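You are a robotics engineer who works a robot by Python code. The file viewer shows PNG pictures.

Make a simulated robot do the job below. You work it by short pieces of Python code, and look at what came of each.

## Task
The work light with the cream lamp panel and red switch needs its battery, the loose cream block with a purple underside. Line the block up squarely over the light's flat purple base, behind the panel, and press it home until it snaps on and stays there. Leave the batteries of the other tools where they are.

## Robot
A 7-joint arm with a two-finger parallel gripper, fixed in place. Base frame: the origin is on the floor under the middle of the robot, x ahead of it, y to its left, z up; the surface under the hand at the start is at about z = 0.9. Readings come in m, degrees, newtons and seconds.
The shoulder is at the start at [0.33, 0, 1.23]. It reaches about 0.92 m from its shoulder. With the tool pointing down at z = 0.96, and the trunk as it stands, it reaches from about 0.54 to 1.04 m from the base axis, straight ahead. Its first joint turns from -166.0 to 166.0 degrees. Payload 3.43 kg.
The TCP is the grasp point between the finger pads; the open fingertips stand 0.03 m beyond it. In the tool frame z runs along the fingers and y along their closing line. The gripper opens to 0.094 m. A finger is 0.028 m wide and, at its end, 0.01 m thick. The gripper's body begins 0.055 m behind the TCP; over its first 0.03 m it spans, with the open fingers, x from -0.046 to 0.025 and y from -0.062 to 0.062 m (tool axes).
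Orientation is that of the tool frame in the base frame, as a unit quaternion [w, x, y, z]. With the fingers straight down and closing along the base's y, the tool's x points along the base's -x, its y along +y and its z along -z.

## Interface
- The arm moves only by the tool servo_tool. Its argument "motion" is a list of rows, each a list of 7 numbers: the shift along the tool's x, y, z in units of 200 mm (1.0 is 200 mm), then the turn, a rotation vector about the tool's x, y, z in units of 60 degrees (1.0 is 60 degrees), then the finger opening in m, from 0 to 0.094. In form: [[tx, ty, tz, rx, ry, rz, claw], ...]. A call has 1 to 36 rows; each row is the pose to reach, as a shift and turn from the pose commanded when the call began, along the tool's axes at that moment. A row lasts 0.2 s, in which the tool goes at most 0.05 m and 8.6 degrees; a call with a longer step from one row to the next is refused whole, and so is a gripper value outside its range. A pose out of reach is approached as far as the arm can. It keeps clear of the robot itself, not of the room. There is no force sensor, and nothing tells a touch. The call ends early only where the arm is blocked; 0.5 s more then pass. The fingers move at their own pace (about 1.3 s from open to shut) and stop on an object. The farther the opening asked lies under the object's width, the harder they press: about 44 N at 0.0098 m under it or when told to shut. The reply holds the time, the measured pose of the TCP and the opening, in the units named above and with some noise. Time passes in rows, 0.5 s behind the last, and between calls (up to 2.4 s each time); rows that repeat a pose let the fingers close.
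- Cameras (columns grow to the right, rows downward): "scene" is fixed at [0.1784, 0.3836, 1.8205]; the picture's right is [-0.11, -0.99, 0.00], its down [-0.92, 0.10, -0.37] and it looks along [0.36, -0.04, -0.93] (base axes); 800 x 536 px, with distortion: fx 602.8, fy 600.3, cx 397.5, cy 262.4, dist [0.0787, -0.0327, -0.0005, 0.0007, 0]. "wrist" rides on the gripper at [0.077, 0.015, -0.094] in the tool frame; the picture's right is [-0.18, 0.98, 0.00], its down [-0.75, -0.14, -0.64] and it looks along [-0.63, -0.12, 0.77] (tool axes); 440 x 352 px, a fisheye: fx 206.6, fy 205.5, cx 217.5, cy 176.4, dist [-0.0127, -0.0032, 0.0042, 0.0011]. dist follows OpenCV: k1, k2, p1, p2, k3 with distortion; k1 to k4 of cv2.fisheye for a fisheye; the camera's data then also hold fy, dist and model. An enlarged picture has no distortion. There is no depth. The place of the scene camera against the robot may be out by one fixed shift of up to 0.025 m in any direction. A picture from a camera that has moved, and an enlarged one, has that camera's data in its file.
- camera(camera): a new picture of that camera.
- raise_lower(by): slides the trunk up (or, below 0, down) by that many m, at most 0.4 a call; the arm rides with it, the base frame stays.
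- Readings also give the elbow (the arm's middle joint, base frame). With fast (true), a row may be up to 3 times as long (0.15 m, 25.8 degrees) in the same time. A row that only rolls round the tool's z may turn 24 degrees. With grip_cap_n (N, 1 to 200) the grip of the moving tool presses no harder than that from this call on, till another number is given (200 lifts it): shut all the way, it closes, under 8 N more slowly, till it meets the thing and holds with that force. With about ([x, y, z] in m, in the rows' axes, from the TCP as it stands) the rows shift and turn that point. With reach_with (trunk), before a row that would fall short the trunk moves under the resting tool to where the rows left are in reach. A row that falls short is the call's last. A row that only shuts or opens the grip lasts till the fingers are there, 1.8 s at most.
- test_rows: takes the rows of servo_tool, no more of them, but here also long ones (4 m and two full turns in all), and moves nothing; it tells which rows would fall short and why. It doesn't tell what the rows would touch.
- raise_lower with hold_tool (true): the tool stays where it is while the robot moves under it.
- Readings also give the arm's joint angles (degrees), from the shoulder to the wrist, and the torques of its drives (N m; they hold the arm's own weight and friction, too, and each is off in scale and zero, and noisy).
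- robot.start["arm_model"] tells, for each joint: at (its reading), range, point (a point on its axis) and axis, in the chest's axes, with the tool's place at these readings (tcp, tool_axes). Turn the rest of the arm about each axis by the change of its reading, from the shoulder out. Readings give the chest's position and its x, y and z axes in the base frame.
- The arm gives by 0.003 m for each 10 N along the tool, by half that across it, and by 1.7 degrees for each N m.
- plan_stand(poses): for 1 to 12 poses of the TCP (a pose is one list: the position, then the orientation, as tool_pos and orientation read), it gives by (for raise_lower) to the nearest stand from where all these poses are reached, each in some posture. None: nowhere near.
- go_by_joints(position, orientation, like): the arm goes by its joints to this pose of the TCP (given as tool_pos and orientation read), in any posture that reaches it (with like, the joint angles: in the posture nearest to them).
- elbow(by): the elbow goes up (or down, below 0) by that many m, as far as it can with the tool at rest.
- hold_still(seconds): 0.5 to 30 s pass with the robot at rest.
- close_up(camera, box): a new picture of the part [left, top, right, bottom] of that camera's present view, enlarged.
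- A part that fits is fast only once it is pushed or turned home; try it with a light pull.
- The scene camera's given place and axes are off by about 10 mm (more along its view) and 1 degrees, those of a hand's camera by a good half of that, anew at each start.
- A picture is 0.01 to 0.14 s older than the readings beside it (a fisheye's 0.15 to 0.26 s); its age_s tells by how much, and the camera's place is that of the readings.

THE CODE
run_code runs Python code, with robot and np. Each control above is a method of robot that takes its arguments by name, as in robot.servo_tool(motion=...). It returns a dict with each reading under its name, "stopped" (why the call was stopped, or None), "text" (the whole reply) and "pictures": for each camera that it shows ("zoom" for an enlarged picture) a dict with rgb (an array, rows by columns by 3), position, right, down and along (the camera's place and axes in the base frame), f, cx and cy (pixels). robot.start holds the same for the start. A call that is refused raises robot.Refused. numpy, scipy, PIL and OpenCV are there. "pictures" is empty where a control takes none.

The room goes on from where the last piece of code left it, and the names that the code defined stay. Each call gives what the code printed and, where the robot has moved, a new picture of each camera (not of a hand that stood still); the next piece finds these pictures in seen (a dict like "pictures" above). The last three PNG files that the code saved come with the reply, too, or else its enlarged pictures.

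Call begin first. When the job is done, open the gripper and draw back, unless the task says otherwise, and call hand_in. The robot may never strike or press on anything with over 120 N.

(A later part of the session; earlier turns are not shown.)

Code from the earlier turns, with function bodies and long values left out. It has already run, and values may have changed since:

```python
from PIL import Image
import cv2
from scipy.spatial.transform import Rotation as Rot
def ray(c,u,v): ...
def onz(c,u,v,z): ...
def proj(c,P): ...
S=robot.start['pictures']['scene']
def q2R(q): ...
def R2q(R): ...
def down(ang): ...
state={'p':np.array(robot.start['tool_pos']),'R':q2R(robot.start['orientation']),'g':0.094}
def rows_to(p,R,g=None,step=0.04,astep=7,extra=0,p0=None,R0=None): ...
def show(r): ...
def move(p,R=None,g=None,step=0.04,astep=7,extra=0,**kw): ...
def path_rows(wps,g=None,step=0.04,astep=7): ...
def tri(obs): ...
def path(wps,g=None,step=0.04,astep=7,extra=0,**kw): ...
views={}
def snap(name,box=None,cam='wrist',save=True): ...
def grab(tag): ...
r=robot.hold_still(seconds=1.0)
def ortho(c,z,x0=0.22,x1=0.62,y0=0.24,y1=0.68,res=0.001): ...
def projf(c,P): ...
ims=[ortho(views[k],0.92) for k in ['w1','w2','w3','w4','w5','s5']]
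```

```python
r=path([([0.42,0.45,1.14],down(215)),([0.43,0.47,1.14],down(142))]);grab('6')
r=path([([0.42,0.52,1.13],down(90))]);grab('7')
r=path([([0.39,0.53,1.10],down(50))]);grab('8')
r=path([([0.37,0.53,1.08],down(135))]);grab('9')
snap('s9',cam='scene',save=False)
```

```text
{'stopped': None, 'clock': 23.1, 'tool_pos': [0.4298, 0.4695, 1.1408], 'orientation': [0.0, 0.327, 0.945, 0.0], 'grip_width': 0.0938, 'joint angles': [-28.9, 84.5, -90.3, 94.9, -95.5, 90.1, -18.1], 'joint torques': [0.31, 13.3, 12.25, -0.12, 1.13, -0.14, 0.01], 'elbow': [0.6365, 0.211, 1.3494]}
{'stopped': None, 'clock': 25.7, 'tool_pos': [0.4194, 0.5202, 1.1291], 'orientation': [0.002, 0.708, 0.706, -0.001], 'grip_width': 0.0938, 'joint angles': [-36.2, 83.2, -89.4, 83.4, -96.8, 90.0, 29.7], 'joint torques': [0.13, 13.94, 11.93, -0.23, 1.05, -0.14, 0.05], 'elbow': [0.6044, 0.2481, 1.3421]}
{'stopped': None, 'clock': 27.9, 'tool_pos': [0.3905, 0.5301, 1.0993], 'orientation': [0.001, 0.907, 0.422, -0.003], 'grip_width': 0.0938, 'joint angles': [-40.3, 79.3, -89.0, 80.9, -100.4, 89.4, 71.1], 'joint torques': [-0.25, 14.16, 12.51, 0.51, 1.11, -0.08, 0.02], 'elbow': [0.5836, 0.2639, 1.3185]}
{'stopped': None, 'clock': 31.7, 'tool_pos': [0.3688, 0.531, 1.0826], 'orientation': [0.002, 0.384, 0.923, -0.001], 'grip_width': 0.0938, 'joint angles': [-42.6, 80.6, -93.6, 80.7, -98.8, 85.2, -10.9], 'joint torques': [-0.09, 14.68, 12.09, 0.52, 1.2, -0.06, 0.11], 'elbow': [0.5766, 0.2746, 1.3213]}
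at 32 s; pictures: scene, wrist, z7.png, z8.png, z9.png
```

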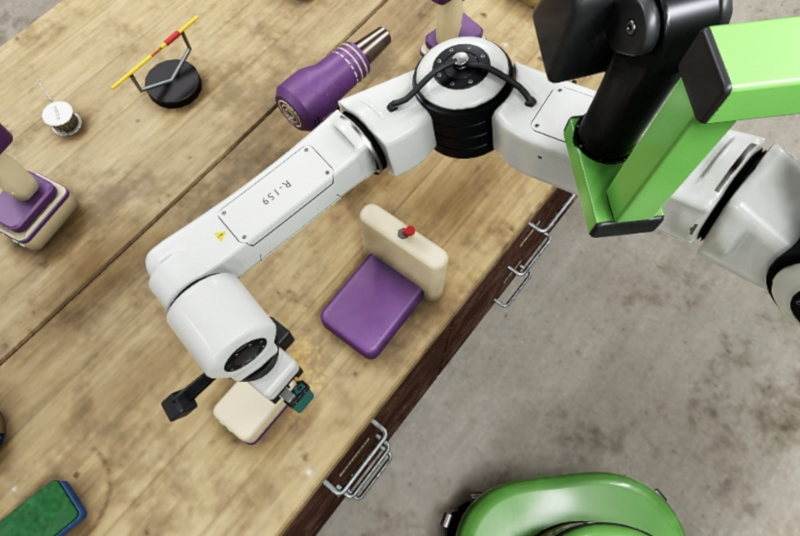

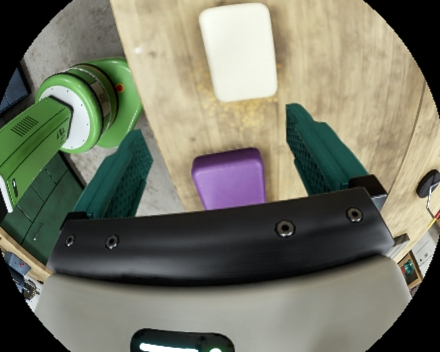

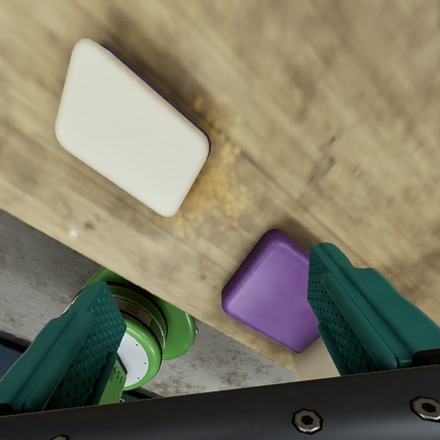

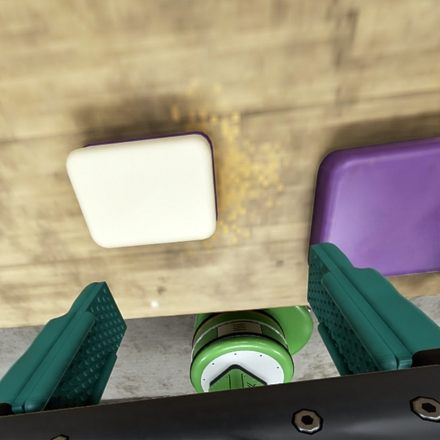

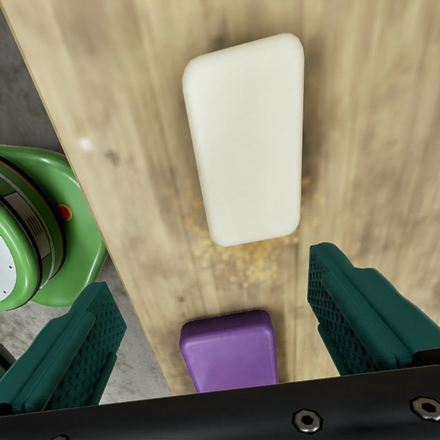

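```python
from scipy.optimize import least_squares
X0,X1,Y0,Y1=0.20,0.70,0.25,0.80;RES=0.001
def woodmask(im):
    h=cv2.cvtColor(im,cv2.COLOR_RGB2HSV)
    m=(h[...,0]>12)&(h[...,0]<30)&(h[...,1]>52)&(h[...,2]>70)
    return m
def prep(c,z=0.9):
    o=ortho(c,z,X0,X1,Y0,Y1,RES)
    m=woodmask(cv2.GaussianBlur(o,(0,0),1.5))
    m=cv2.morphologyEx(m.astype(np.uint8),cv2.MORPH_CLOSE,np.ones((13,13),np.uint8))
    g=cv2.cvtColor(o,cv2.COLOR_RGB2GRAY).astype(np.float32)
    mf=m.astype(np.float32)
    lg=np.log(g+10)
    hp=cv2.GaussianBlur(lg*mf,(0,0),1.2)/(cv2.GaussianBlur(mf,(0,0),1.2)+1e-4)-cv2.GaussianBlur(lg*mf,(0,0),8)/(cv2.GaussianBlur(mf,(0,0),8)+1e-4)
    return o,m,hp*mf
keys=['z1','z2','z3','z4','z5','z6','z7','z8','z9']
views['s0']=dict(S)
allk=keys+['s0','s9']
def matches(cams,z,srch=22,h=20):
    P={k:prep(cams[k],z) for k in cams}
    out=[]
    ks=list(cams)
    for ia,a in enumerate(ks):
        for b in ks[ia+1:]:
            if a[0]=='s' and b[0]=='s': continue
            _,ma,ga=P[a];_,mb,gb=P[b]
            for i in range(h+srch,ga.shape[0]-h-srch,20):
                for j in range(h+srch,ga.shape[1]-h-srch,20):
                    if ma[i-h:i+h+1,j-h:j+h+1].mean()<0.995 or mb[i-h:i+h+1,j-h:j+h+1].mean()<0.9: continue
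                    cc=cv2.matchTemplate(gb[i-h-srch:i+h+srch+1,j-h-srch:j+h+srch+1],ga[i-h:i+h+1,j-h:j+h+1],cv2.TM_CCOEFF_NORMED)
                    _,mx,_,(u,v)=cv2.minMaxLoc(cc)
                    if mx<0.75 or u in(0,2*srch) or v in (0,2*srch): continue
                    du=0.5*(cc[v,u-1]-cc[v,u+1])/(cc[v,u-1]-2*mx+cc[v,u+1]);dv=0.5*(cc[v-1,u]-cc[v+1,u])/(cc[v-1,u]-2*mx+cc[v+1,u])
                    Pa=np.array([X1-i*RES,Y1-j*RES,z]);Pb=np.array([X1-(i+v+dv-srch)*RES,Y1-(j+u+du-srch)*RES,z])
                    out.append((a,b,projf(cams[a],Pa)[0],projf(cams[b],Pb)[0]))
    return out
def camR(c): return np.stack([c['right'],c['down'],c['along']],1)
def corr(c,d):
    c=dict(c);R=camR(c)
    c['position']=np.array(c['position'])+R@d[:3]
    R=R@Rot.from_rotvec(d[3:6]).as_matrix()
    c['right'],c['down'],c['along']=R.T
    return c
def local(c,uv):
    cc=dict(c);cc['right'],cc['down'],cc['along']=np.eye(3)
    return ray(cc,*uv)
def solve(M,x0=None):
    la=np.array([local(views[m[0]],m[2]) for m in M]);lb=np.array([local(views[m[1]],m[3]) for m in M])
    ia=np.array([allk.index(m[0]) for m in M]);ib=np.array([allk.index(m[1]) for m in M])
    def cams(x):
        o={}
        for n,k in enumerate(allk):
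            o[k]=corr(views[k],x[6:12]) if k[0]=='s' else corr(views[k],x[:6]+x[13+6*n:19+6*n])
        return o
    def f(x):
        C=cams(x);Rs=np.array([camR(C[k]) for k in allk]);ps=np.array([C[k]['position'] for k in allk])
        def hit(i,l):
            d=np.einsum('nij,nj->ni',Rs[i],l);return ps[i]+d*((x[12]-ps[i,2])/d[:,2])[:,None]
        e=(hit(ia,la)-hit(ib,lb))[:,:2].ravel()/0.001
        e=np.sign(e)*np.sqrt(2*np.log1p(e*e/2))*0.5
        pr=np.r_[x[:3]/0.005,x[3:6]/0.01,x[6:9]/0.015,x[9:12]/0.017,(x[13:].reshape(-1,6)/np.array([.0005]*3+[.002]*3)).ravel()]
        return np.r_[e,pr]
    if x0 is None: x0=np.zeros(13+6*len(keys));x0[12]=0.9
    s=least_squares(f,x0,x_scale=0.001)
    e=s.fun[:2*len(M)]
    print(len(M),'med',np.median(np.abs(e))*2,'wrist',s.x[:3],np.degrees(s.x[3:6]),'scene',s.x[6:9],np.degrees(s.x[9:12]),'z',s.x[12])
    print('sd',np.sqrt(np.diag(np.linalg.inv(s.jac.T@s.jac)))[:13])
    return s.x,cams(s.x)
M=matches({k:views[k] for k in allk},0.9,srch=25)
x,C=solve(M)
M=matches(C,x[12],srch=6)
x,C=solve(M,x)
print(x[13:].reshape(-1,6))
ims=[ortho(C[k],x[12],X0,X1,Y0,Y1) for k in ['z2','z4','z5','z7','z8','s9']]
Image.fromarray(np.concatenate([np.concatenate(ims[:3],1),np.concatenate(ims[3:],1)],0)).save('o.png')
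```

```text
1570 med 0.19835341073190504 wrist [0.0019 0.0113 0.0112] [-0.381   0.2108 -0.2127] scene [-0.0054 -0.0201 -0.0044] [ 0.5822 -0.205   0.2984] z 0.9057470971362981
sd [0.0006 0.0031 0.0036 0.0014 0.0036 0.004  0.0038 0.0043 0.0055 0.004
 0.0042 0.005  0.0051]
2654 med 0.12552901394266835 wrist [0.0018 0.0113 0.0111] [-0.4244  0.2251 -0.2002] scene [-0.0047 -0.0178 -0.0035] [ 0.7177 -0.2622  0.2992] z 0.9063178695136338
sd [0.0005 0.0031 0.0036 0.0011 0.0034 0.0039 0.0027 0.0032 0.0054 0.0027
 0.0032 0.0048 0.0051]
[[-0.0002 -0.0001 -0.0005  0.0009 -0.0014  0.0013]
 [ 0.0004  0.0002  0.0006 -0.0018  0.0011 -0.    ]
 [-0.0002  0.0001 -0.0001 -0.0001 -0.0015  0.0001]
 [ 0.0003  0.      0.0001 -0.0005  0.0013 -0.0002]
 [-0.0003 -0.0004  0.0002  0.0004 -0.0002  0.0002]
 [-0.      0.0005 -0.0004 -0.0004  0.0003  0.0002]
 [-0.0003 -0.0002 -0.0004  0.0018 -0.0014 -0.0012]
 [ 0.0002  0.0005  0.0004 -0.0027  0.0008  0.0002]
 [ 0.0001 -0.0006  0.0002  0.0021  0.0011 -0.0007]]
at 32 s; pictures: o.png
```

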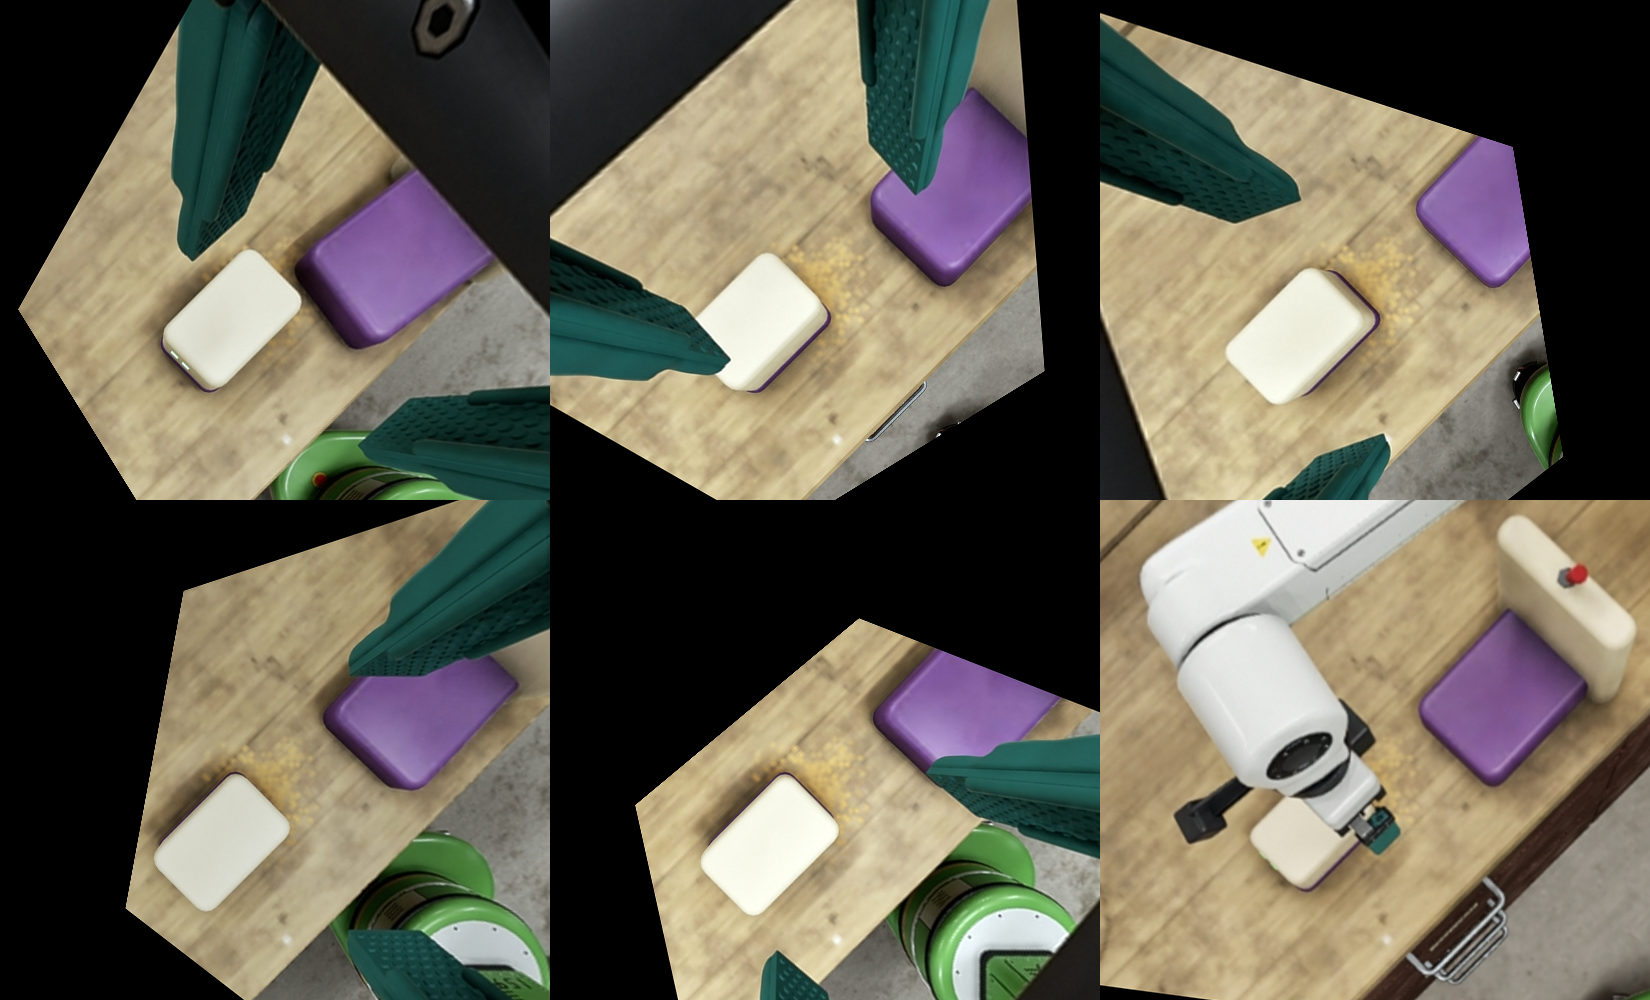

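```python
DW=x[:6].copy();DS=x[6:12].copy();ZT=x[12]
cl=snap('fl',[90,110,190,210],save=False);cr=snap('fr',[260,85,360,185],save=False)
tp=np.array(state['last']['tool_pos']);tR=q2R(state['last']['orientation'])
outs=[]
for c,s in ((cl,-1),(cr,1)):
    im=cv2.resize(c['rgb'],None,fx=2,fy=2,interpolation=cv2.INTER_CUBIC).copy()
    im=np.clip(im.astype(float)**0.8*3.0,0,255).astype(np.uint8)
    for cc,col in ((c,(255,0,0)),(corr(c,DW),(255,255,0))):
        pts=np.array([[-.014,s*.047,-.02],[-.014,s*.047,.03],[.014,s*.047,.03],[.014,s*.047,-.02]])
        uv=projf(cc,tp+tR.apply(pts))*2+0.5
        cv2.polylines(im,[uv.round().astype(np.int32)],False,col,1)
        uv=projf(cc,tp+tR.apply([0,s*.047,.03]))[0]*2+.5;cv2.circle(im,tuple(uv.round().astype(int)),3,col,-1)
    outs.append(im)
Image.fromarray(np.concatenate(outs,1)).save('o.png')
print(tR.inv().apply(corr(cl,DW)['position']-tp),tR.inv().apply(cl['position']-tp))
```

```text
[ 0.0598  0.0136 -0.0923] [ 0.0756  0.0148 -0.0935]
at 32 s; pictures: o.png
```

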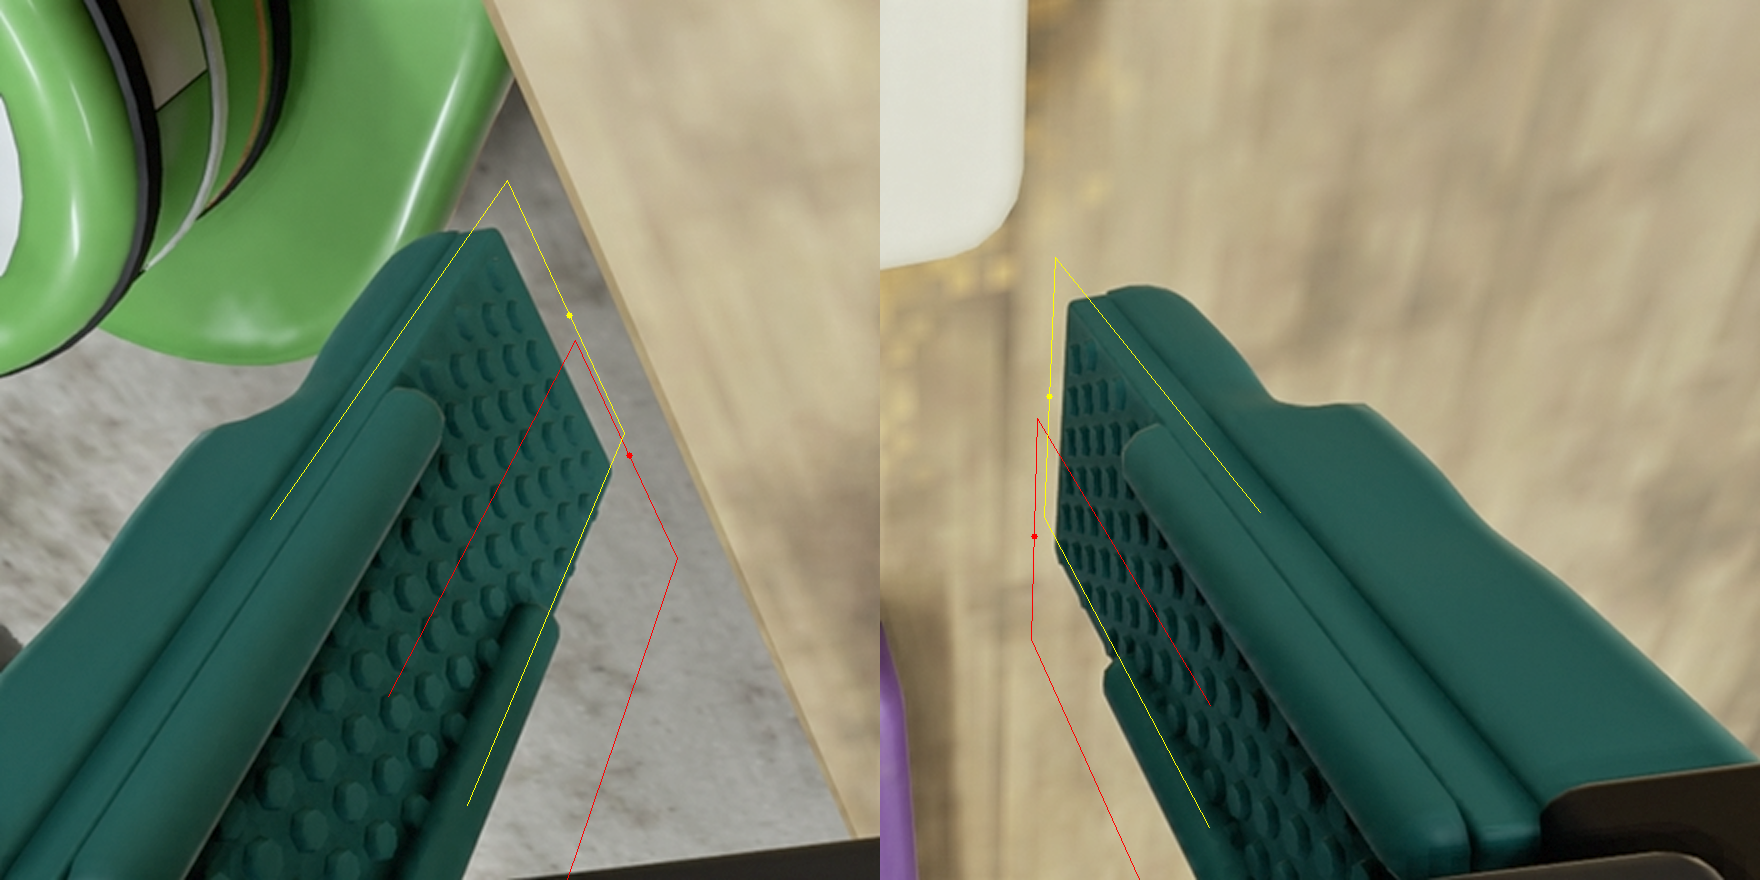

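```python
obs=[(cl,[.014,-.047,.03],(497,229)),(cl,[-.014,-.047,.03],(611,472)),(cr,[.014,.047,.03],(189,301)),(cr,[-.014,.047,.03],(176,552))]
Rtc=camR(cl).T@tR.as_matrix()   # tool -> camera
def f(d,full=True):
    D=DW.copy();D[:3]+=Rtc@d
    return np.concatenate([projf(corr(c,D),tp+tR.apply(p))[0]-(np.array(uv)-.5)/2 for c,p,uv in obs])
s=least_squares(f,np.zeros(3),x_scale=.001);print(s.x,s.fun)
s1=least_squares(lambda a:f(np.array([0,0,a[0]])),[0.],x_scale=.001);print(s1.x,s1.fun)
```

```text
[0.0018 0.0002 0.0053] [-0.9685 -1.8046  2.7969  2.9503 -0.9957 -2.6011 -0.6483  2.055 ]
[0.0074] [-8.1386 -5.975  -2.2858  1.7684  3.7876 -8.6564  3.352  -0.4178]
at 32 s; pictures: none, as the robot has not moved
```

```python
DZ=0.006
DW0=DW.copy();DW=DW0.copy();DW[:3]+=Rtc@np.array([0,0,DZ]);ZT=x[12]-DZ
DS=x[6:12].copy();DS[:3]+=camR(S).T@np.array([0,0,-DZ])
def cal(k):
    c=views[k]
    if 'rgb' in c and np.linalg.norm(np.array(c['position'])-S['position'])<1e-3: return corr(c,DS)
    t=k.lstrip('zwud')
    if 'z'+t in keys: return corr(c,DW+x[13+6*keys.index('z'+t):][:6])
    return corr(c,DW)
def rrect(L,W,r,n=7):
    pts=[]
    for k,(sx,sy) in enumerate([(1,1),(-1,1),(-1,-1),(1,-1)]):
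        for a in np.linspace(0,np.pi/2,n)+k*np.pi/2:
            pts.append([sx*(L/2-r)+r*np.cos(a),sy*(W/2-r)+r*np.sin(a)])
    return np.array(pts)
def rbox(L,W,z0,z1,r,e,eb=None):
    eb=e if eb is None else eb
    out=[]
    for a in np.linspace(0,np.pi/2,4):
        i=e*(1-np.cos(a));p=rrect(L-2*i,W-2*i,max(r-i,1e-4));out.append(np.c_[p,np.full(len(p),z1-e+e*np.sin(a))])
        i=eb*(1-np.cos(a));p=rrect(L-2*i,W-2*i,max(r-i,1e-4));out.append(np.c_[p,np.full(len(p),z0+eb-eb*np.sin(a))])
    return np.concatenate(out)
def place(P,cx,cy,a): return Rot.from_euler('z',a,degrees=True).apply(P)+[cx,cy,0]
from scipy.spatial import ConvexHull
def sdist(uv,pts):
    h=ConvexHull(uv);return (pts@h.equations[:,:2].T+h.equations[:,2]).max(1)
def masks(im):
    b=cv2.GaussianBlur(im,(0,0),0.7).astype(float);R_,G_,B_=b[...,0],b[...,1],b[...,2]
    purple=(B_>G_*1.12+2)&(R_>G_*1.05)
    cream=(B_/(R_+1)>0.74)&(R_>140)&(R_>=B_-3)&(~purple)
    teal=(G_>R_*1.3+3)
    return purple,cream,teal
def comp(m,uv):
    m=cv2.morphologyEx(m.astype(np.uint8),cv2.MORPH_OPEN,np.ones((3,3),np.uint8))
    n,l=cv2.connectedComponents(m);u,v=np.round(uv).astype(int)
    if not(0<=u<m.shape[1] and 0<=v<m.shape[0]) or l[v,u]==0: return None
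    return l==l[v,u]
def edge(m,bad):
    cs,_=cv2.findContours(m.astype(np.uint8),cv2.RETR_EXTERNAL,cv2.CHAIN_APPROX_NONE)
    p=max(cs,key=len)[:,0]
    bad=cv2.dilate(bad.astype(np.uint8),np.ones((9,9),np.uint8))>0
    ok=(~bad[p[:,1],p[:,0]])&(p[:,0]>2)&(p[:,1]>2)&(p[:,0]<m.shape[1]-3)&(p[:,1]<m.shape[0]-3)
    return p[ok].astype(float)
data=[]
for k in ['z2','z3','z4','z5','z7','z8','z9']:
    c=cal(k);pu,cr_,te=masks(c['rgb'])
    m=comp(cv2.morphologyEx((pu|cr_).astype(np.uint8),cv2.MORPH_CLOSE,np.ones((3,3),np.uint8)),projf(c,[0.33,0.575,0.94])[0])
    data.append((k,c,edge(m,te)))
def batmodel(p):
    cx,cy,a,L,W,H,r,e,o,hp=p
    return place(np.r_[rbox(L,W,ZT+0.004,ZT+H,r,e),rbox(L+2*o,W+2*o,ZT,ZT+hp,r+o,0.002)],cx,cy,a)
def fb(p):
    P=batmodel(p);return np.r_[np.concatenate([sdist(projf(c,P),e)+0.5 for k,c,e in data]),(p[7]-.005)/.001,(p[9]-.008)/.001]
s=least_squares(fb,[.335,.57,133,.105,.07,.04,.012,.005,.001,.008],x_scale=[.001,.001,1]+[.001]*7,loss='soft_l1');pb=s.x
print(pb,np.median(np.abs(s.fun)))
def draw(c,P,e=None,col=(255,0,0),sc=1):
    im=np.ascontiguousarray(cv2.resize(c['rgb'],None,fx=sc,fy=sc,interpolation=cv2.INTER_CUBIC))
    for Q in (P if isinstance(P,list) else [P]):
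        uv=(projf(c,Q)+.5)*sc-.5;h=ConvexHull(uv)
        cv2.polylines(im,[(uv[h.vertices]*16).round().astype(np.int32)],True,col,1,cv2.LINE_AA,4)
    if e is not None:
        for u,v in e[::4]: im[int((v+.5)*sc),int((u+.5)*sc)]=(0,0,255)
    return im
ims=[draw(c,batmodel(pb),e) for k,c,e in data];ims.append(ims[0]*0)
Image.fromarray(np.concatenate([np.concatenate(ims[:4],1),np.concatenate(ims[4:],1)],0)).save('o.png')
```

```text
[  0.3681   0.5792 134.8602   0.1082   0.0716   0.0544   0.0124   0.0096
   0.0004   0.008 ] 0.3520359358971916
at 32 s; pictures: o.png
```

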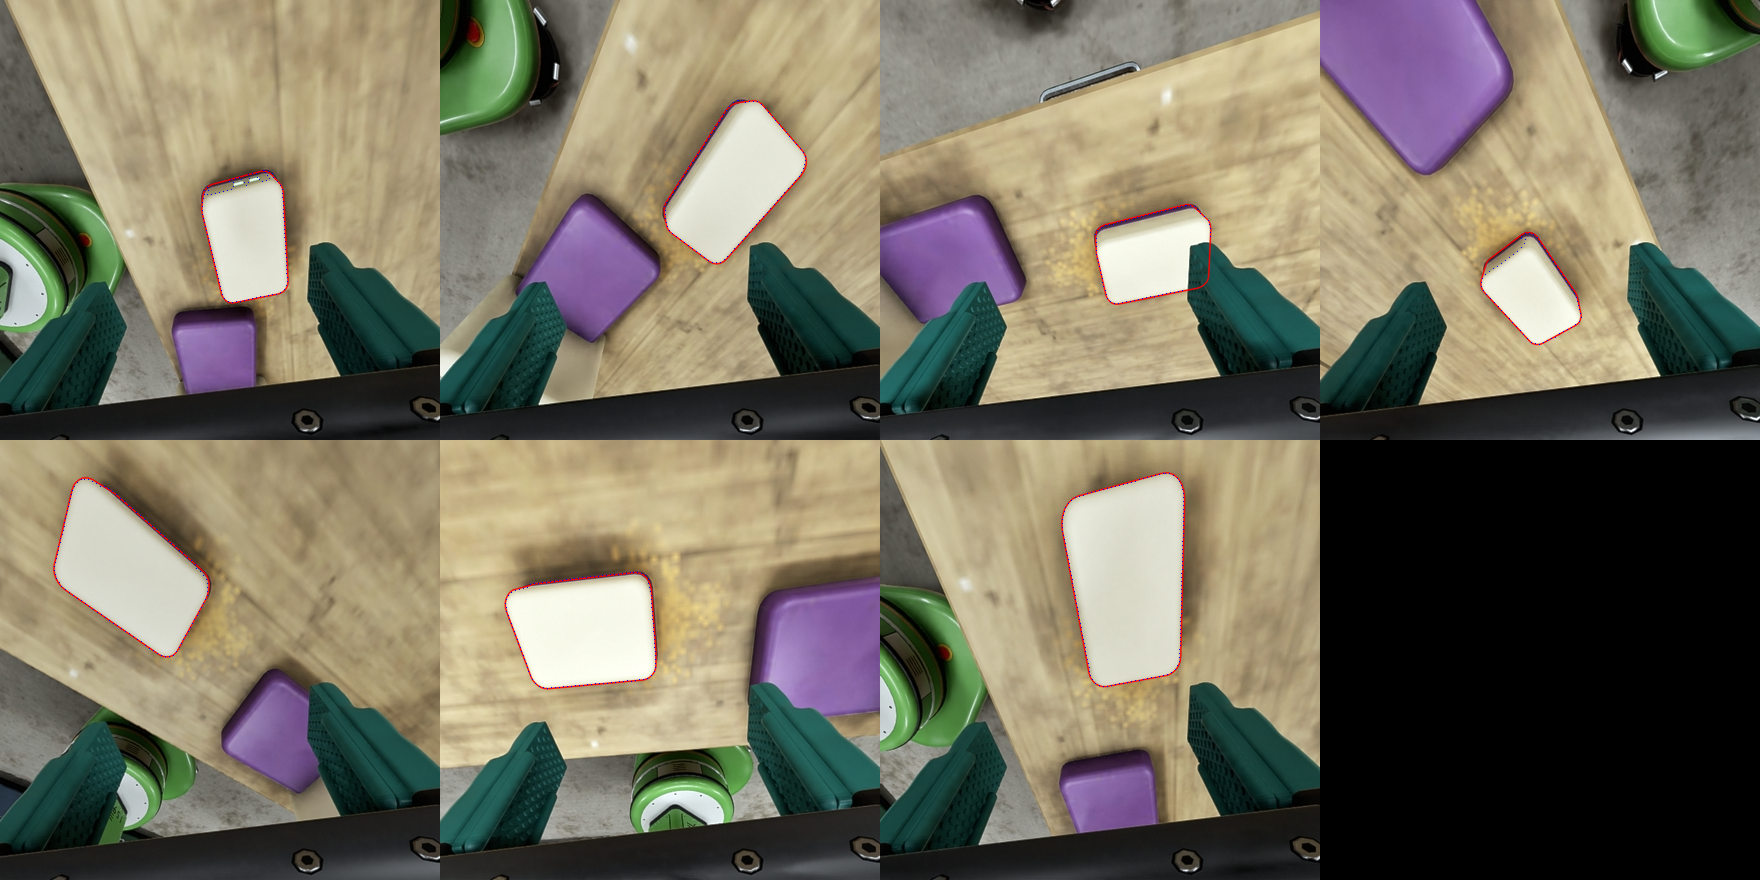

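```python
snap('sl',[300,190,470,370],cam='scene',save=False)
def basemodel(p):
    cx,cy,a,L,W,H,r,e=p   # centre of the free part of the base; local +x points away from the panel
    P=rbox(L+0.04,W,ZT,ZT+H,r,e);P[:,0]-=0.02;P[:,0]=np.maximum(P[:,0],-L/2)
    return place(P,cx,cy,a)
def basedata(ks,seed):
    out=[]
    for k in ks:
        c=cal(k);pu,cr_,te=masks(c['rgb'])
        m=None
        for sd in seed:
            if m is None: m=comp(pu,projf(c,sd)[0])
        if m is None: print('none',k);continue
        bad=te.copy()
        if k[0]!='s':
            # the gripper body
            Q=tp+tR.apply([[0.025,-.06,-.055],[0.025,.06,-.055]])
            g=cv2.cvtColor(c['rgb'],cv2.COLOR_RGB2GRAY)
            dark=(cv2.GaussianBlur(g,(0,0),1)<75)&~pu
            dark=cv2.morphologyEx(dark.astype(np.uint8),cv2.MORPH_OPEN,np.ones((9,9),np.uint8))>0
            bad|=dark
        out.append((k,c,edge(m,bad)))
    return out
bd=basedata(['z4','z5','z6','z7','z8','z9','zd6','sl'],[[0.47,0.42,.93],[0.455,0.43,.93],[0.48,0.44,.93]])
def fbase(p,bd=bd):
    P=basemodel(p);return np.concatenate([sdist(projf(c,P),e)+0.5 for k,c,e in bd])
s=least_squares(fbase,[.49,.39,139,.13,.1,.03,.012,.008],x_scale=[.001,.001,1]+[.001]*5,loss='soft_l1');pl=s.x
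print(pl,np.median(np.abs(s.fun)))
ims=[cv2.resize(draw(c,basemodel(pl),e),(440,440),interpolation=cv2.INTER_AREA) for k,c,e in bd]
while len(ims)<8: ims.append(ims[0]*0)
Image.fromarray(np.concatenate([np.concatenate(ims[:4],1),np.concatenate(ims[4:],1)],0)).save('o.png')
k,c,e=bd[-1];Image.fromarray(draw(c,basemodel(pl),None)).save('o2.png')
```

```text
[  0.492    0.3995 136.2409   0.1342   0.1086   0.0385   0.0156   0.0074] 0.43896395911642117
at 32 s; pictures: o.png, o2.png
```

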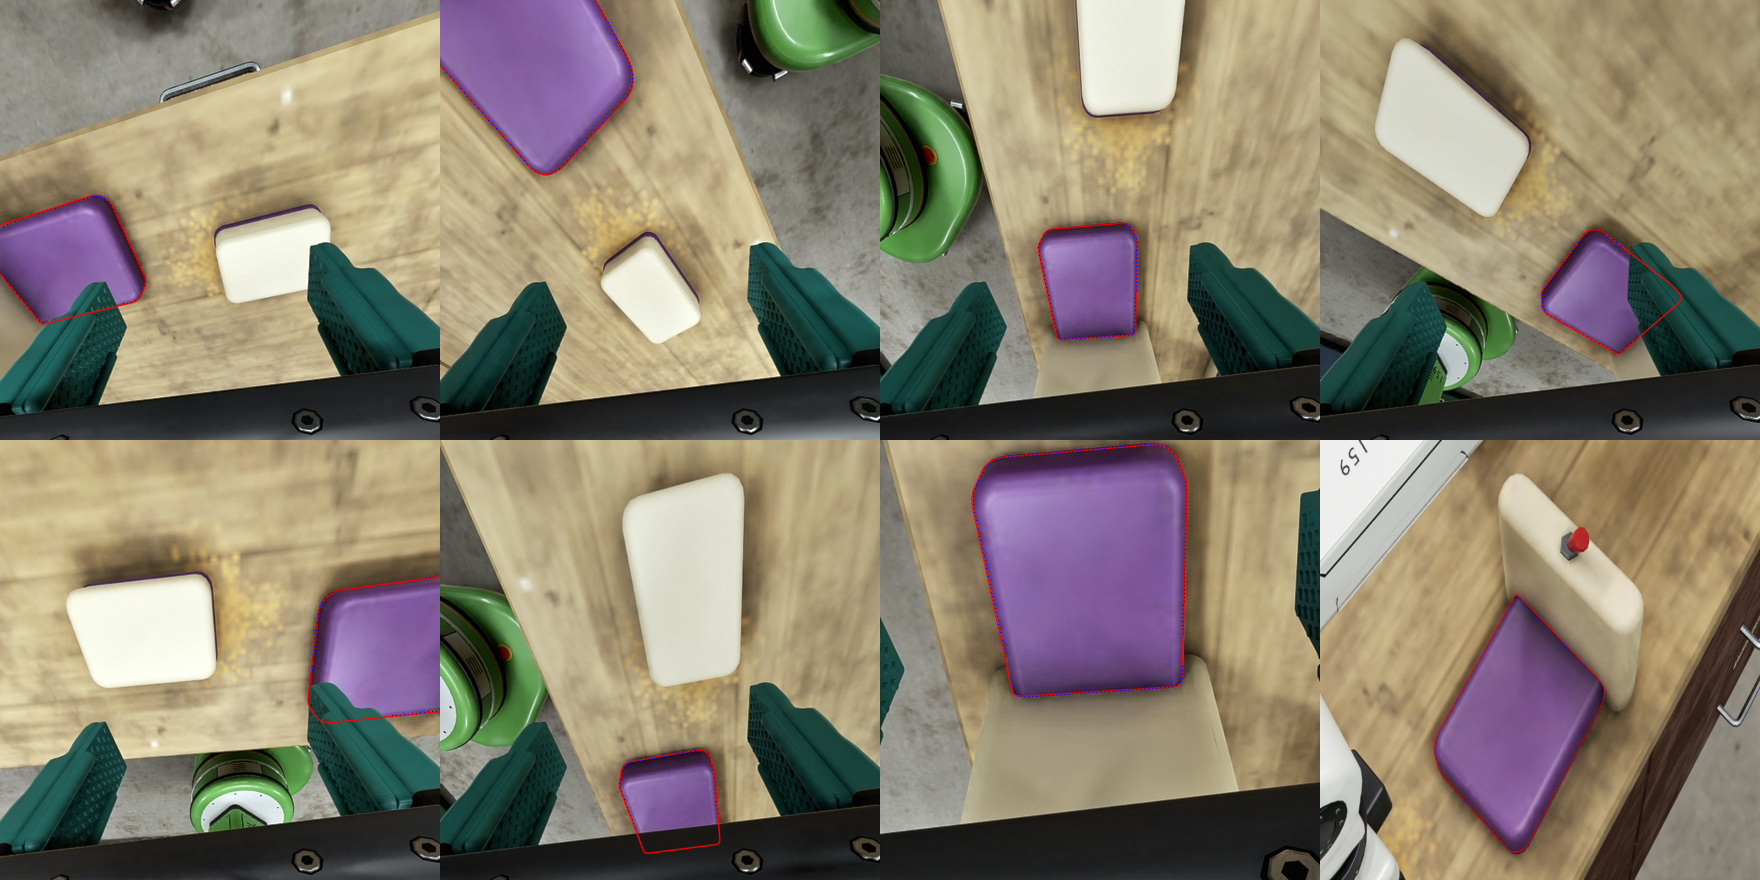

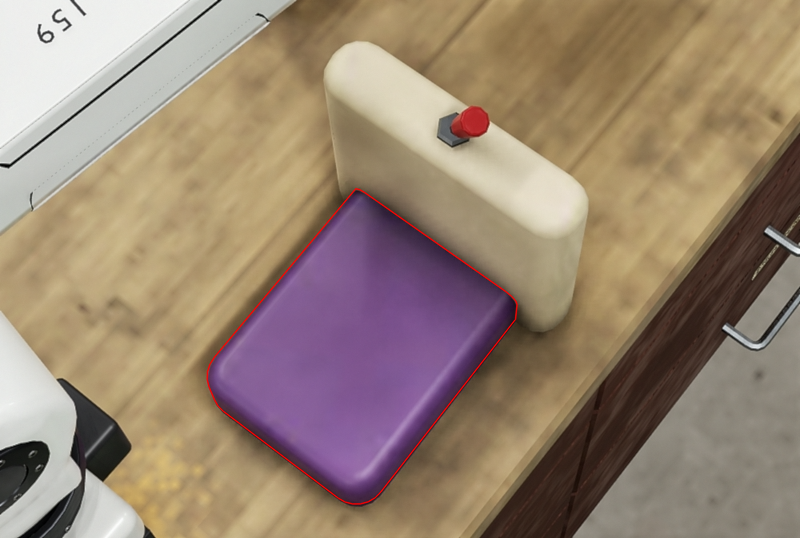

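```python
r=path([([pb[0],pb[1],1.02],down(pb[2]))],extra=3)
grab('10')
c=snap('sg',[110,290,330,490],cam='scene',save=False)
tp=np.array(state['last']['tool_pos']);tR=q2R(state['last']['orientation'])
cc=cal('sg')
bx=np.array([[a,b,z] for a in(-.046,.025) for b in (-.062,.062) for z in(-.055,-.085)])
im=draw(cc,[tp+tR.apply(bx),batmodel(pb)])
for z in (-.09,-.12):
    uv=projf(cc,tp+tR.apply([[-.067,-.07,z],[-.067,.07,z]]));cv2.line(im,tuple(uv[0].astype(int)),tuple(uv[1].astype(int)),(0,0,255),1)
Image.fromarray(im).save('o.png')
Image.fromarray(draw(cal('z10'),batmodel(pb),sc=2)).save('o2.png')
print('switch',tri([(cal('sl'),476,120),(cal('w4'),34,187)]))
```

```text
{'stopped': None, 'clock': 33.2, 'tool_pos': [0.3661, 0.5782, 1.0218], 'orientation': [0.002, 0.384, 0.923, -0.001], 'grip_width': 0.0938, 'joint angles': [-50.3, 76.1, -94.8, 63.8, -100.5, 80.0, -19.1], 'joint torques': [0.34, 16.46, 10.57, 0.71, 1.02, -0.15, 0.06], 'elbow': [0.5291, 0.2998, 1.2926]}
switch (array([0.5483, 0.3323, 1.0679]), [np.float64(0.0007916645745656343), np.float64(0.0007916645745656211)])
at 34 s; pictures: scene, wrist, z10.png, o.png, o2.png
```

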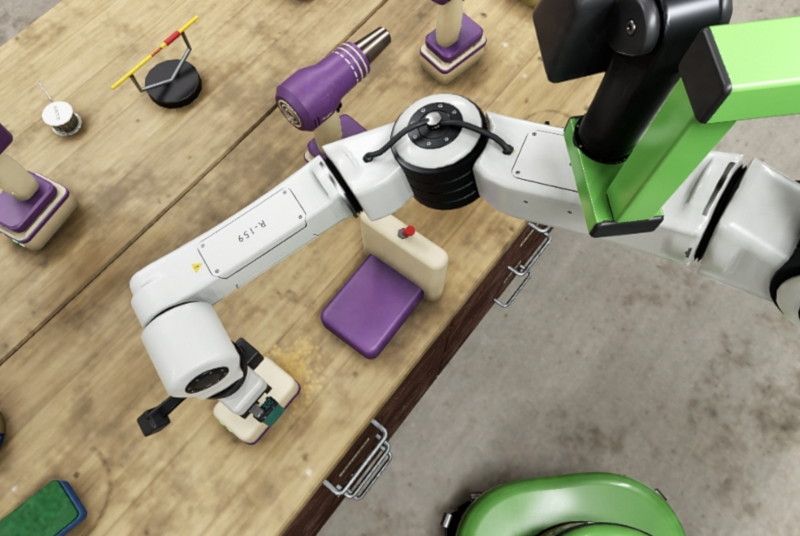

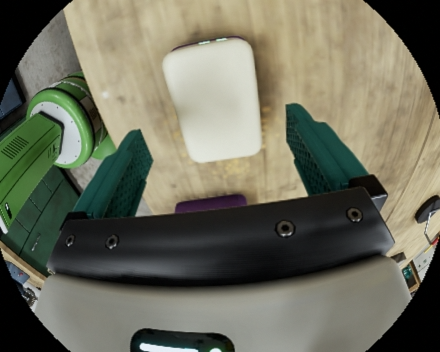

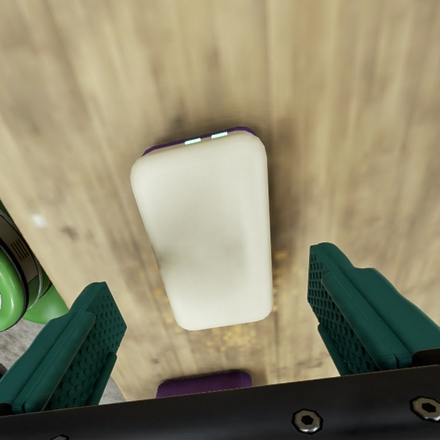

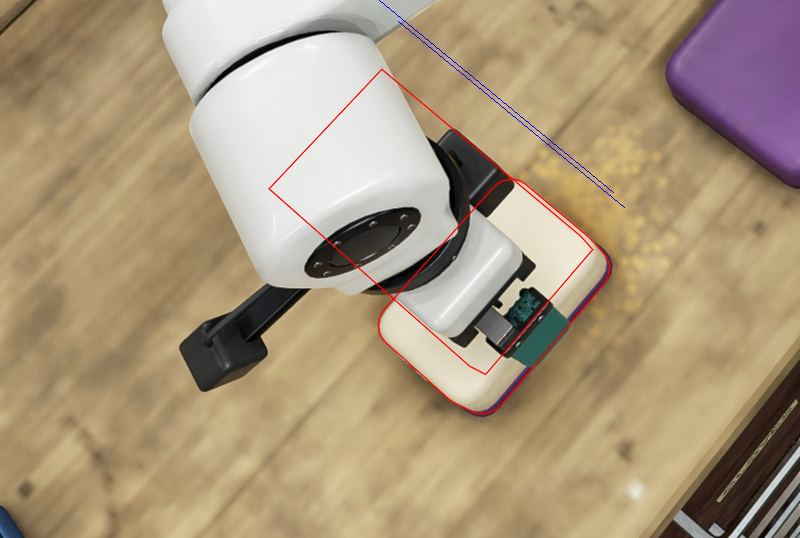

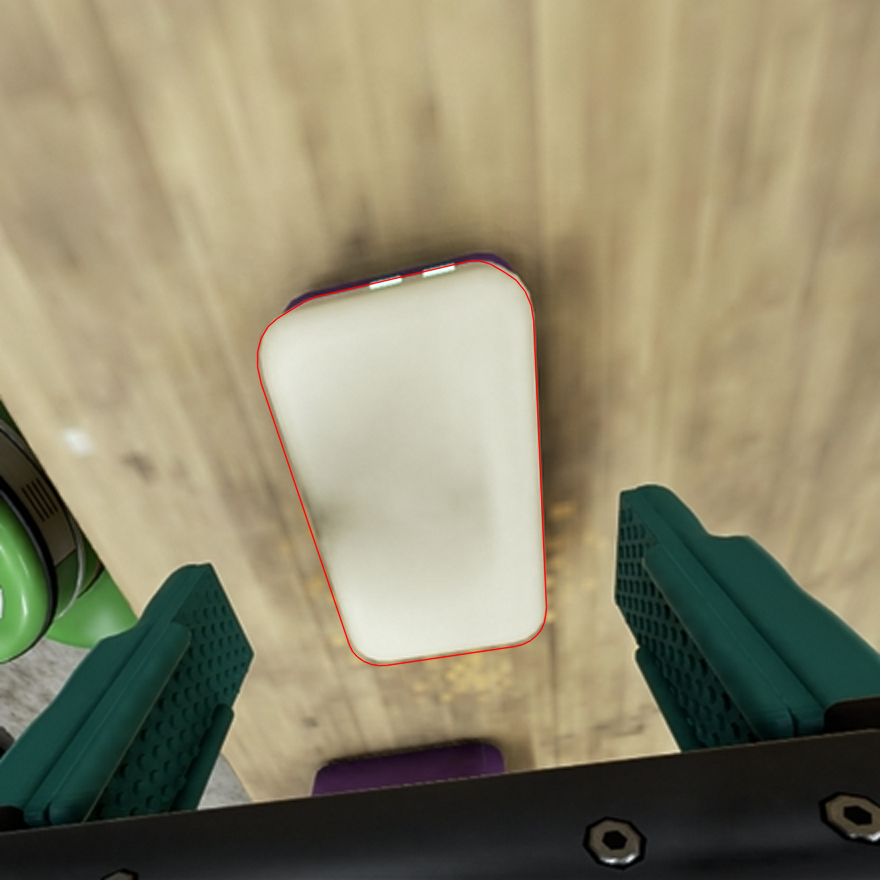

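```python
def meas(n=3):
    ps=[];qs=[]
    for i in range(n):
        r=robot.hold_still(seconds=0.5);ps.append(r['tool_pos']);qs.append(q2R(r['orientation']).as_quat())
    state['last']=r
    tq=r['joint torques']
    return np.mean(ps,0),Rot.from_quat(qs).mean()
def sync():
    state['p'],state['R']=meas()
    print('at',state['p'],np.degrees((down(0).inv()*state['R']).as_rotvec()))
sync()
r=path([([pb[0],pb[1],0.99],down(pb[2])),([pb[0],pb[1],0.946],down(pb[2]))],step=0.012,extra=2)
grab('11')
Image.fromarray(draw(cal('z11'),batmodel(pb),sc=2)).save('o2.png')
```

```text
at [0.3661 0.5783 1.022 ] [  -0.2921   -0.1461 -134.8217]
{'stopped': None, 'clock': 37.1, 'tool_pos': [0.3703, 0.5803, 0.9451], 'orientation': [0.0, 0.383, 0.924, -0.001], 'grip_width': 0.0938, 'joint angles': [-52.8, 70.0, -97.0, 55.3, -102.9, 73.1, -23.6], 'joint torques': [0.11, 15.76, 9.96, 0.55, 1.06, -0.09, 0.07], 'elbow': [0.51, 0.2997, 1.2541]}
at 38 s; pictures: scene, wrist, z11.png, o2.png
```

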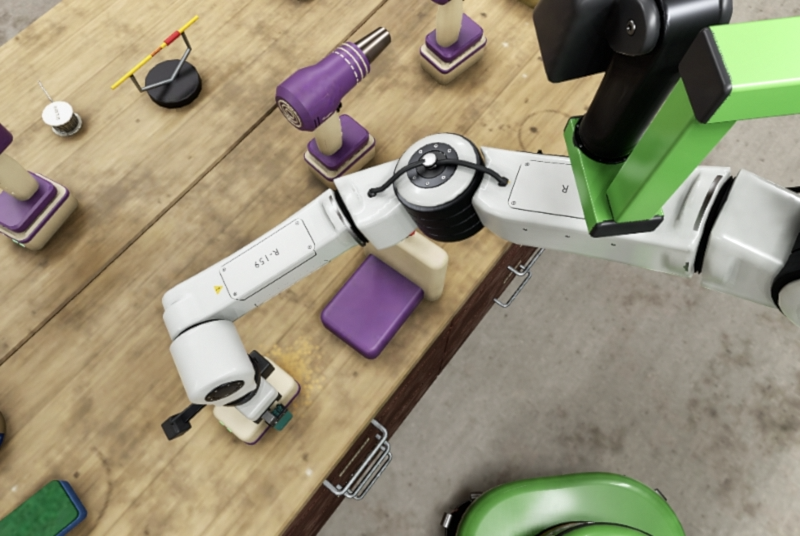

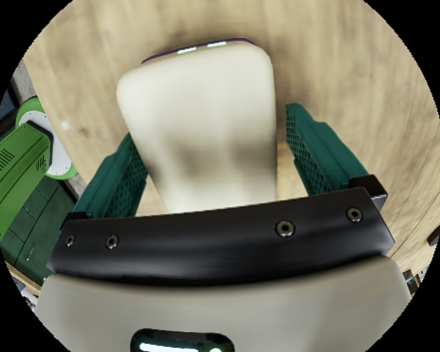

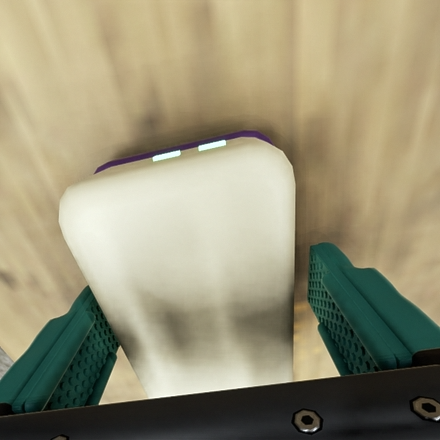

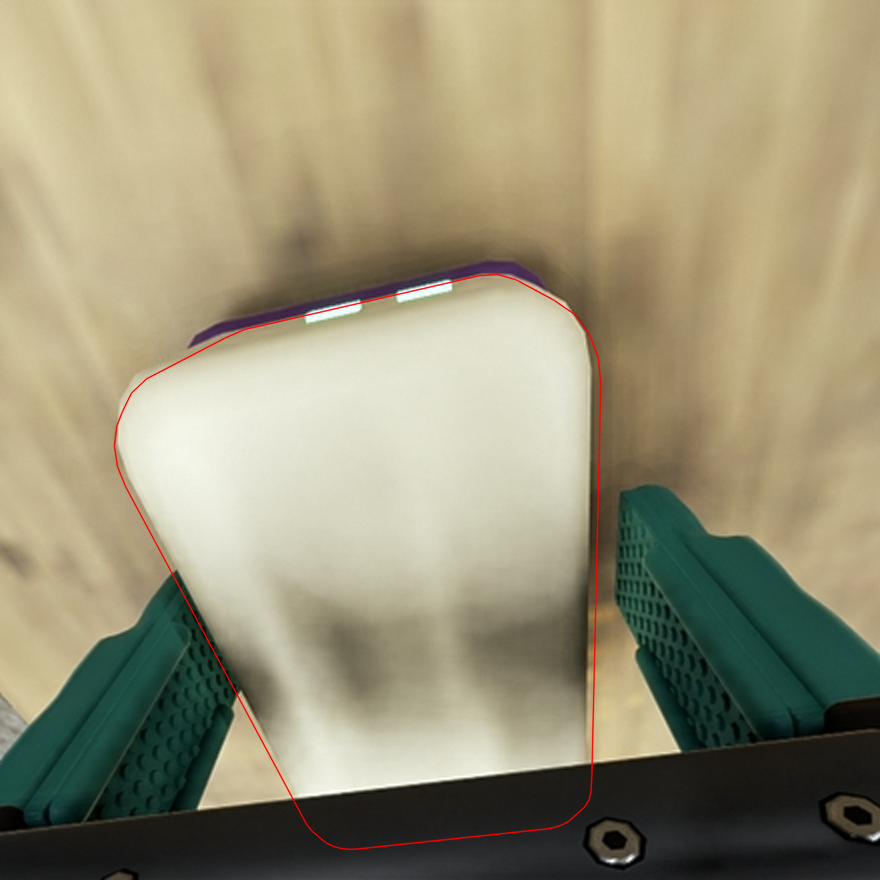

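```python
p,R=meas(2);print(p)
r=move(state['p']+np.array([pb[0]-p[0],pb[1]-p[1],0])*0.8,extra=2)
r=move(state['p'],g=0.0,extra=3)
pg,Rg=meas(3);print(pg,np.degrees((down(pb[2]).inv()*Rg).as_rotvec()),state['last']['grip_width'],state['last']['joint torques'])
grab('12')
Image.fromarray(draw(cal('z12'),batmodel(pb),sc=2)).save('o2.png')
```

```text
[0.3705 0.5803 0.9453]
{'stopped': None, 'clock': 39.3, 'tool_pos': [0.3681, 0.5798, 0.944], 'orientation': [-0.002, 0.384, 0.923, 0.0], 'grip_width': 0.0938, 'joint angles': [-52.9, 69.9, -97.0, 55.6, -103.0, 73.1, -23.2], 'joint torques': [-0.18, 15.32, 10.06, 0.55, 1.16, -0.13, 0.02], 'elbow': [0.5127, 0.2975, 1.2503]}
{'stopped': None, 'clock': 40.9, 'tool_pos': [0.3684, 0.5799, 0.944], 'orientation': [-0.002, 0.384, 0.923, 0.0], 'grip_width': 0.0762, 'joint angles': [-52.9, 70.0, -97.0, 55.5, -102.9, 73.2, -23.3], 'joint torques': [0.31, 15.21, 9.36, 0.53, 1.15, -0.35, 0.04], 'elbow': [0.5103, 0.3014, 1.2543]}
[0.3684 0.5799 0.944 ] [ 0.1292  0.1117 -0.1115] 0.0762 [-0.5, 15.31, 9.88, 0.13, 1.05, 0.18, 0.08]
at 43 s; pictures: scene, wrist, z12.png, o2.png
```

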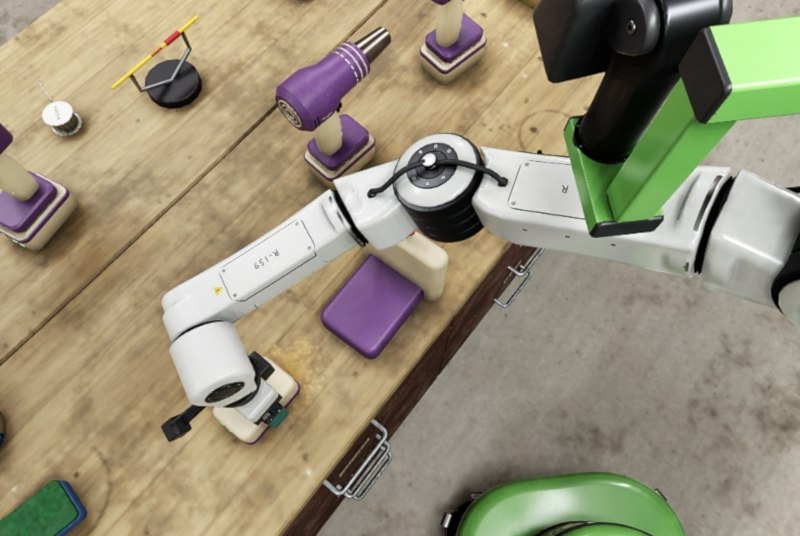

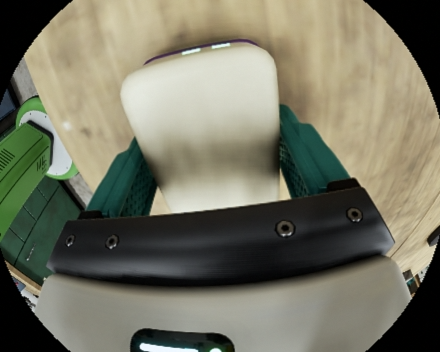

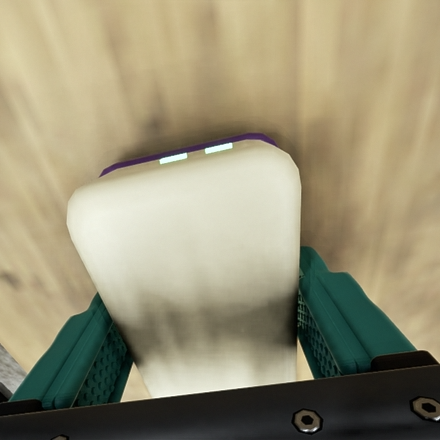

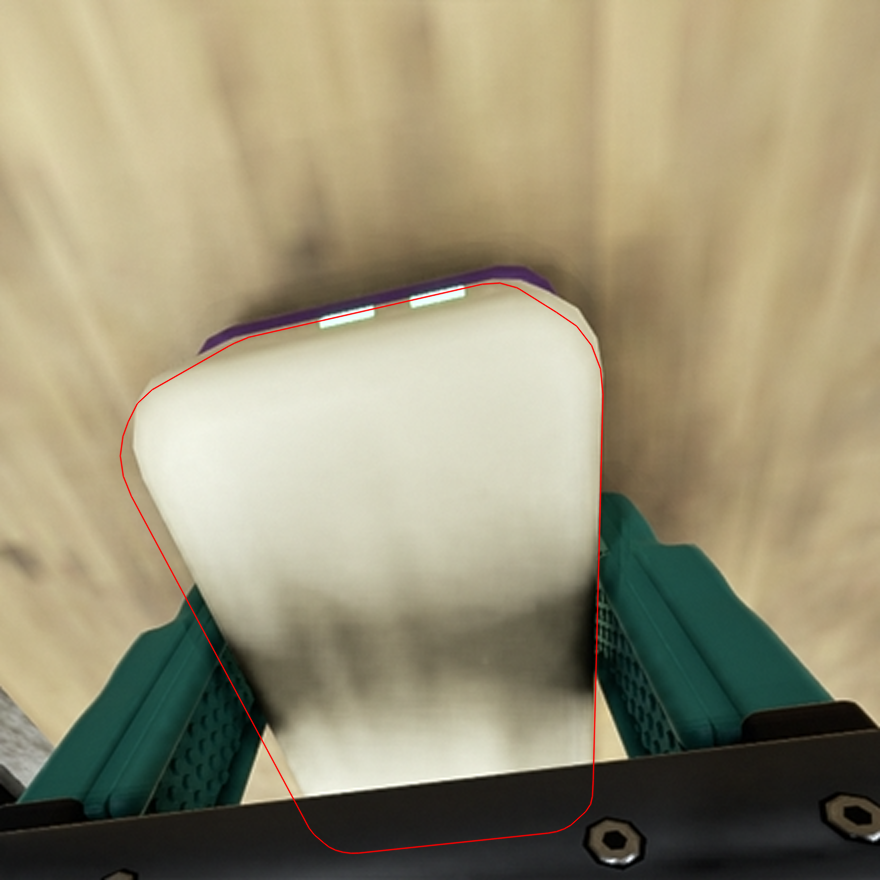

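```python
r=path([(state['p']+[0,0,0.075],state['R'])],step=0.015,extra=1)
grab('13')
snap('sl2',[300,190,470,370],cam='scene',save=False)
Image.fromarray(draw(cal('sl2'),basemodel(pl))).save('o.png')
Image.fromarray(cv2.addWeighted(views['z12']['rgb'],.5,views['z13']['rgb'],.5,0)).resize((880,880)).save('o2.png')
```

```text
{'stopped': None, 'clock': 44.3, 'tool_pos': [0.3681, 0.5788, 1.0183], 'orientation': [-0.002, 0.385, 0.923, -0.002], 'grip_width': 0.0762, 'joint angles': [-50.0, 76.2, -95.3, 63.9, -100.0, 79.2, -19.3], 'joint torques': [0.06, 16.79, 12.68, 0.31, 1.51, -0.07, 0.02], 'elbow': [0.5322, 0.2975, 1.2933]}
at 45 s; pictures: scene, wrist, z13.png, o.png, o2.png
```

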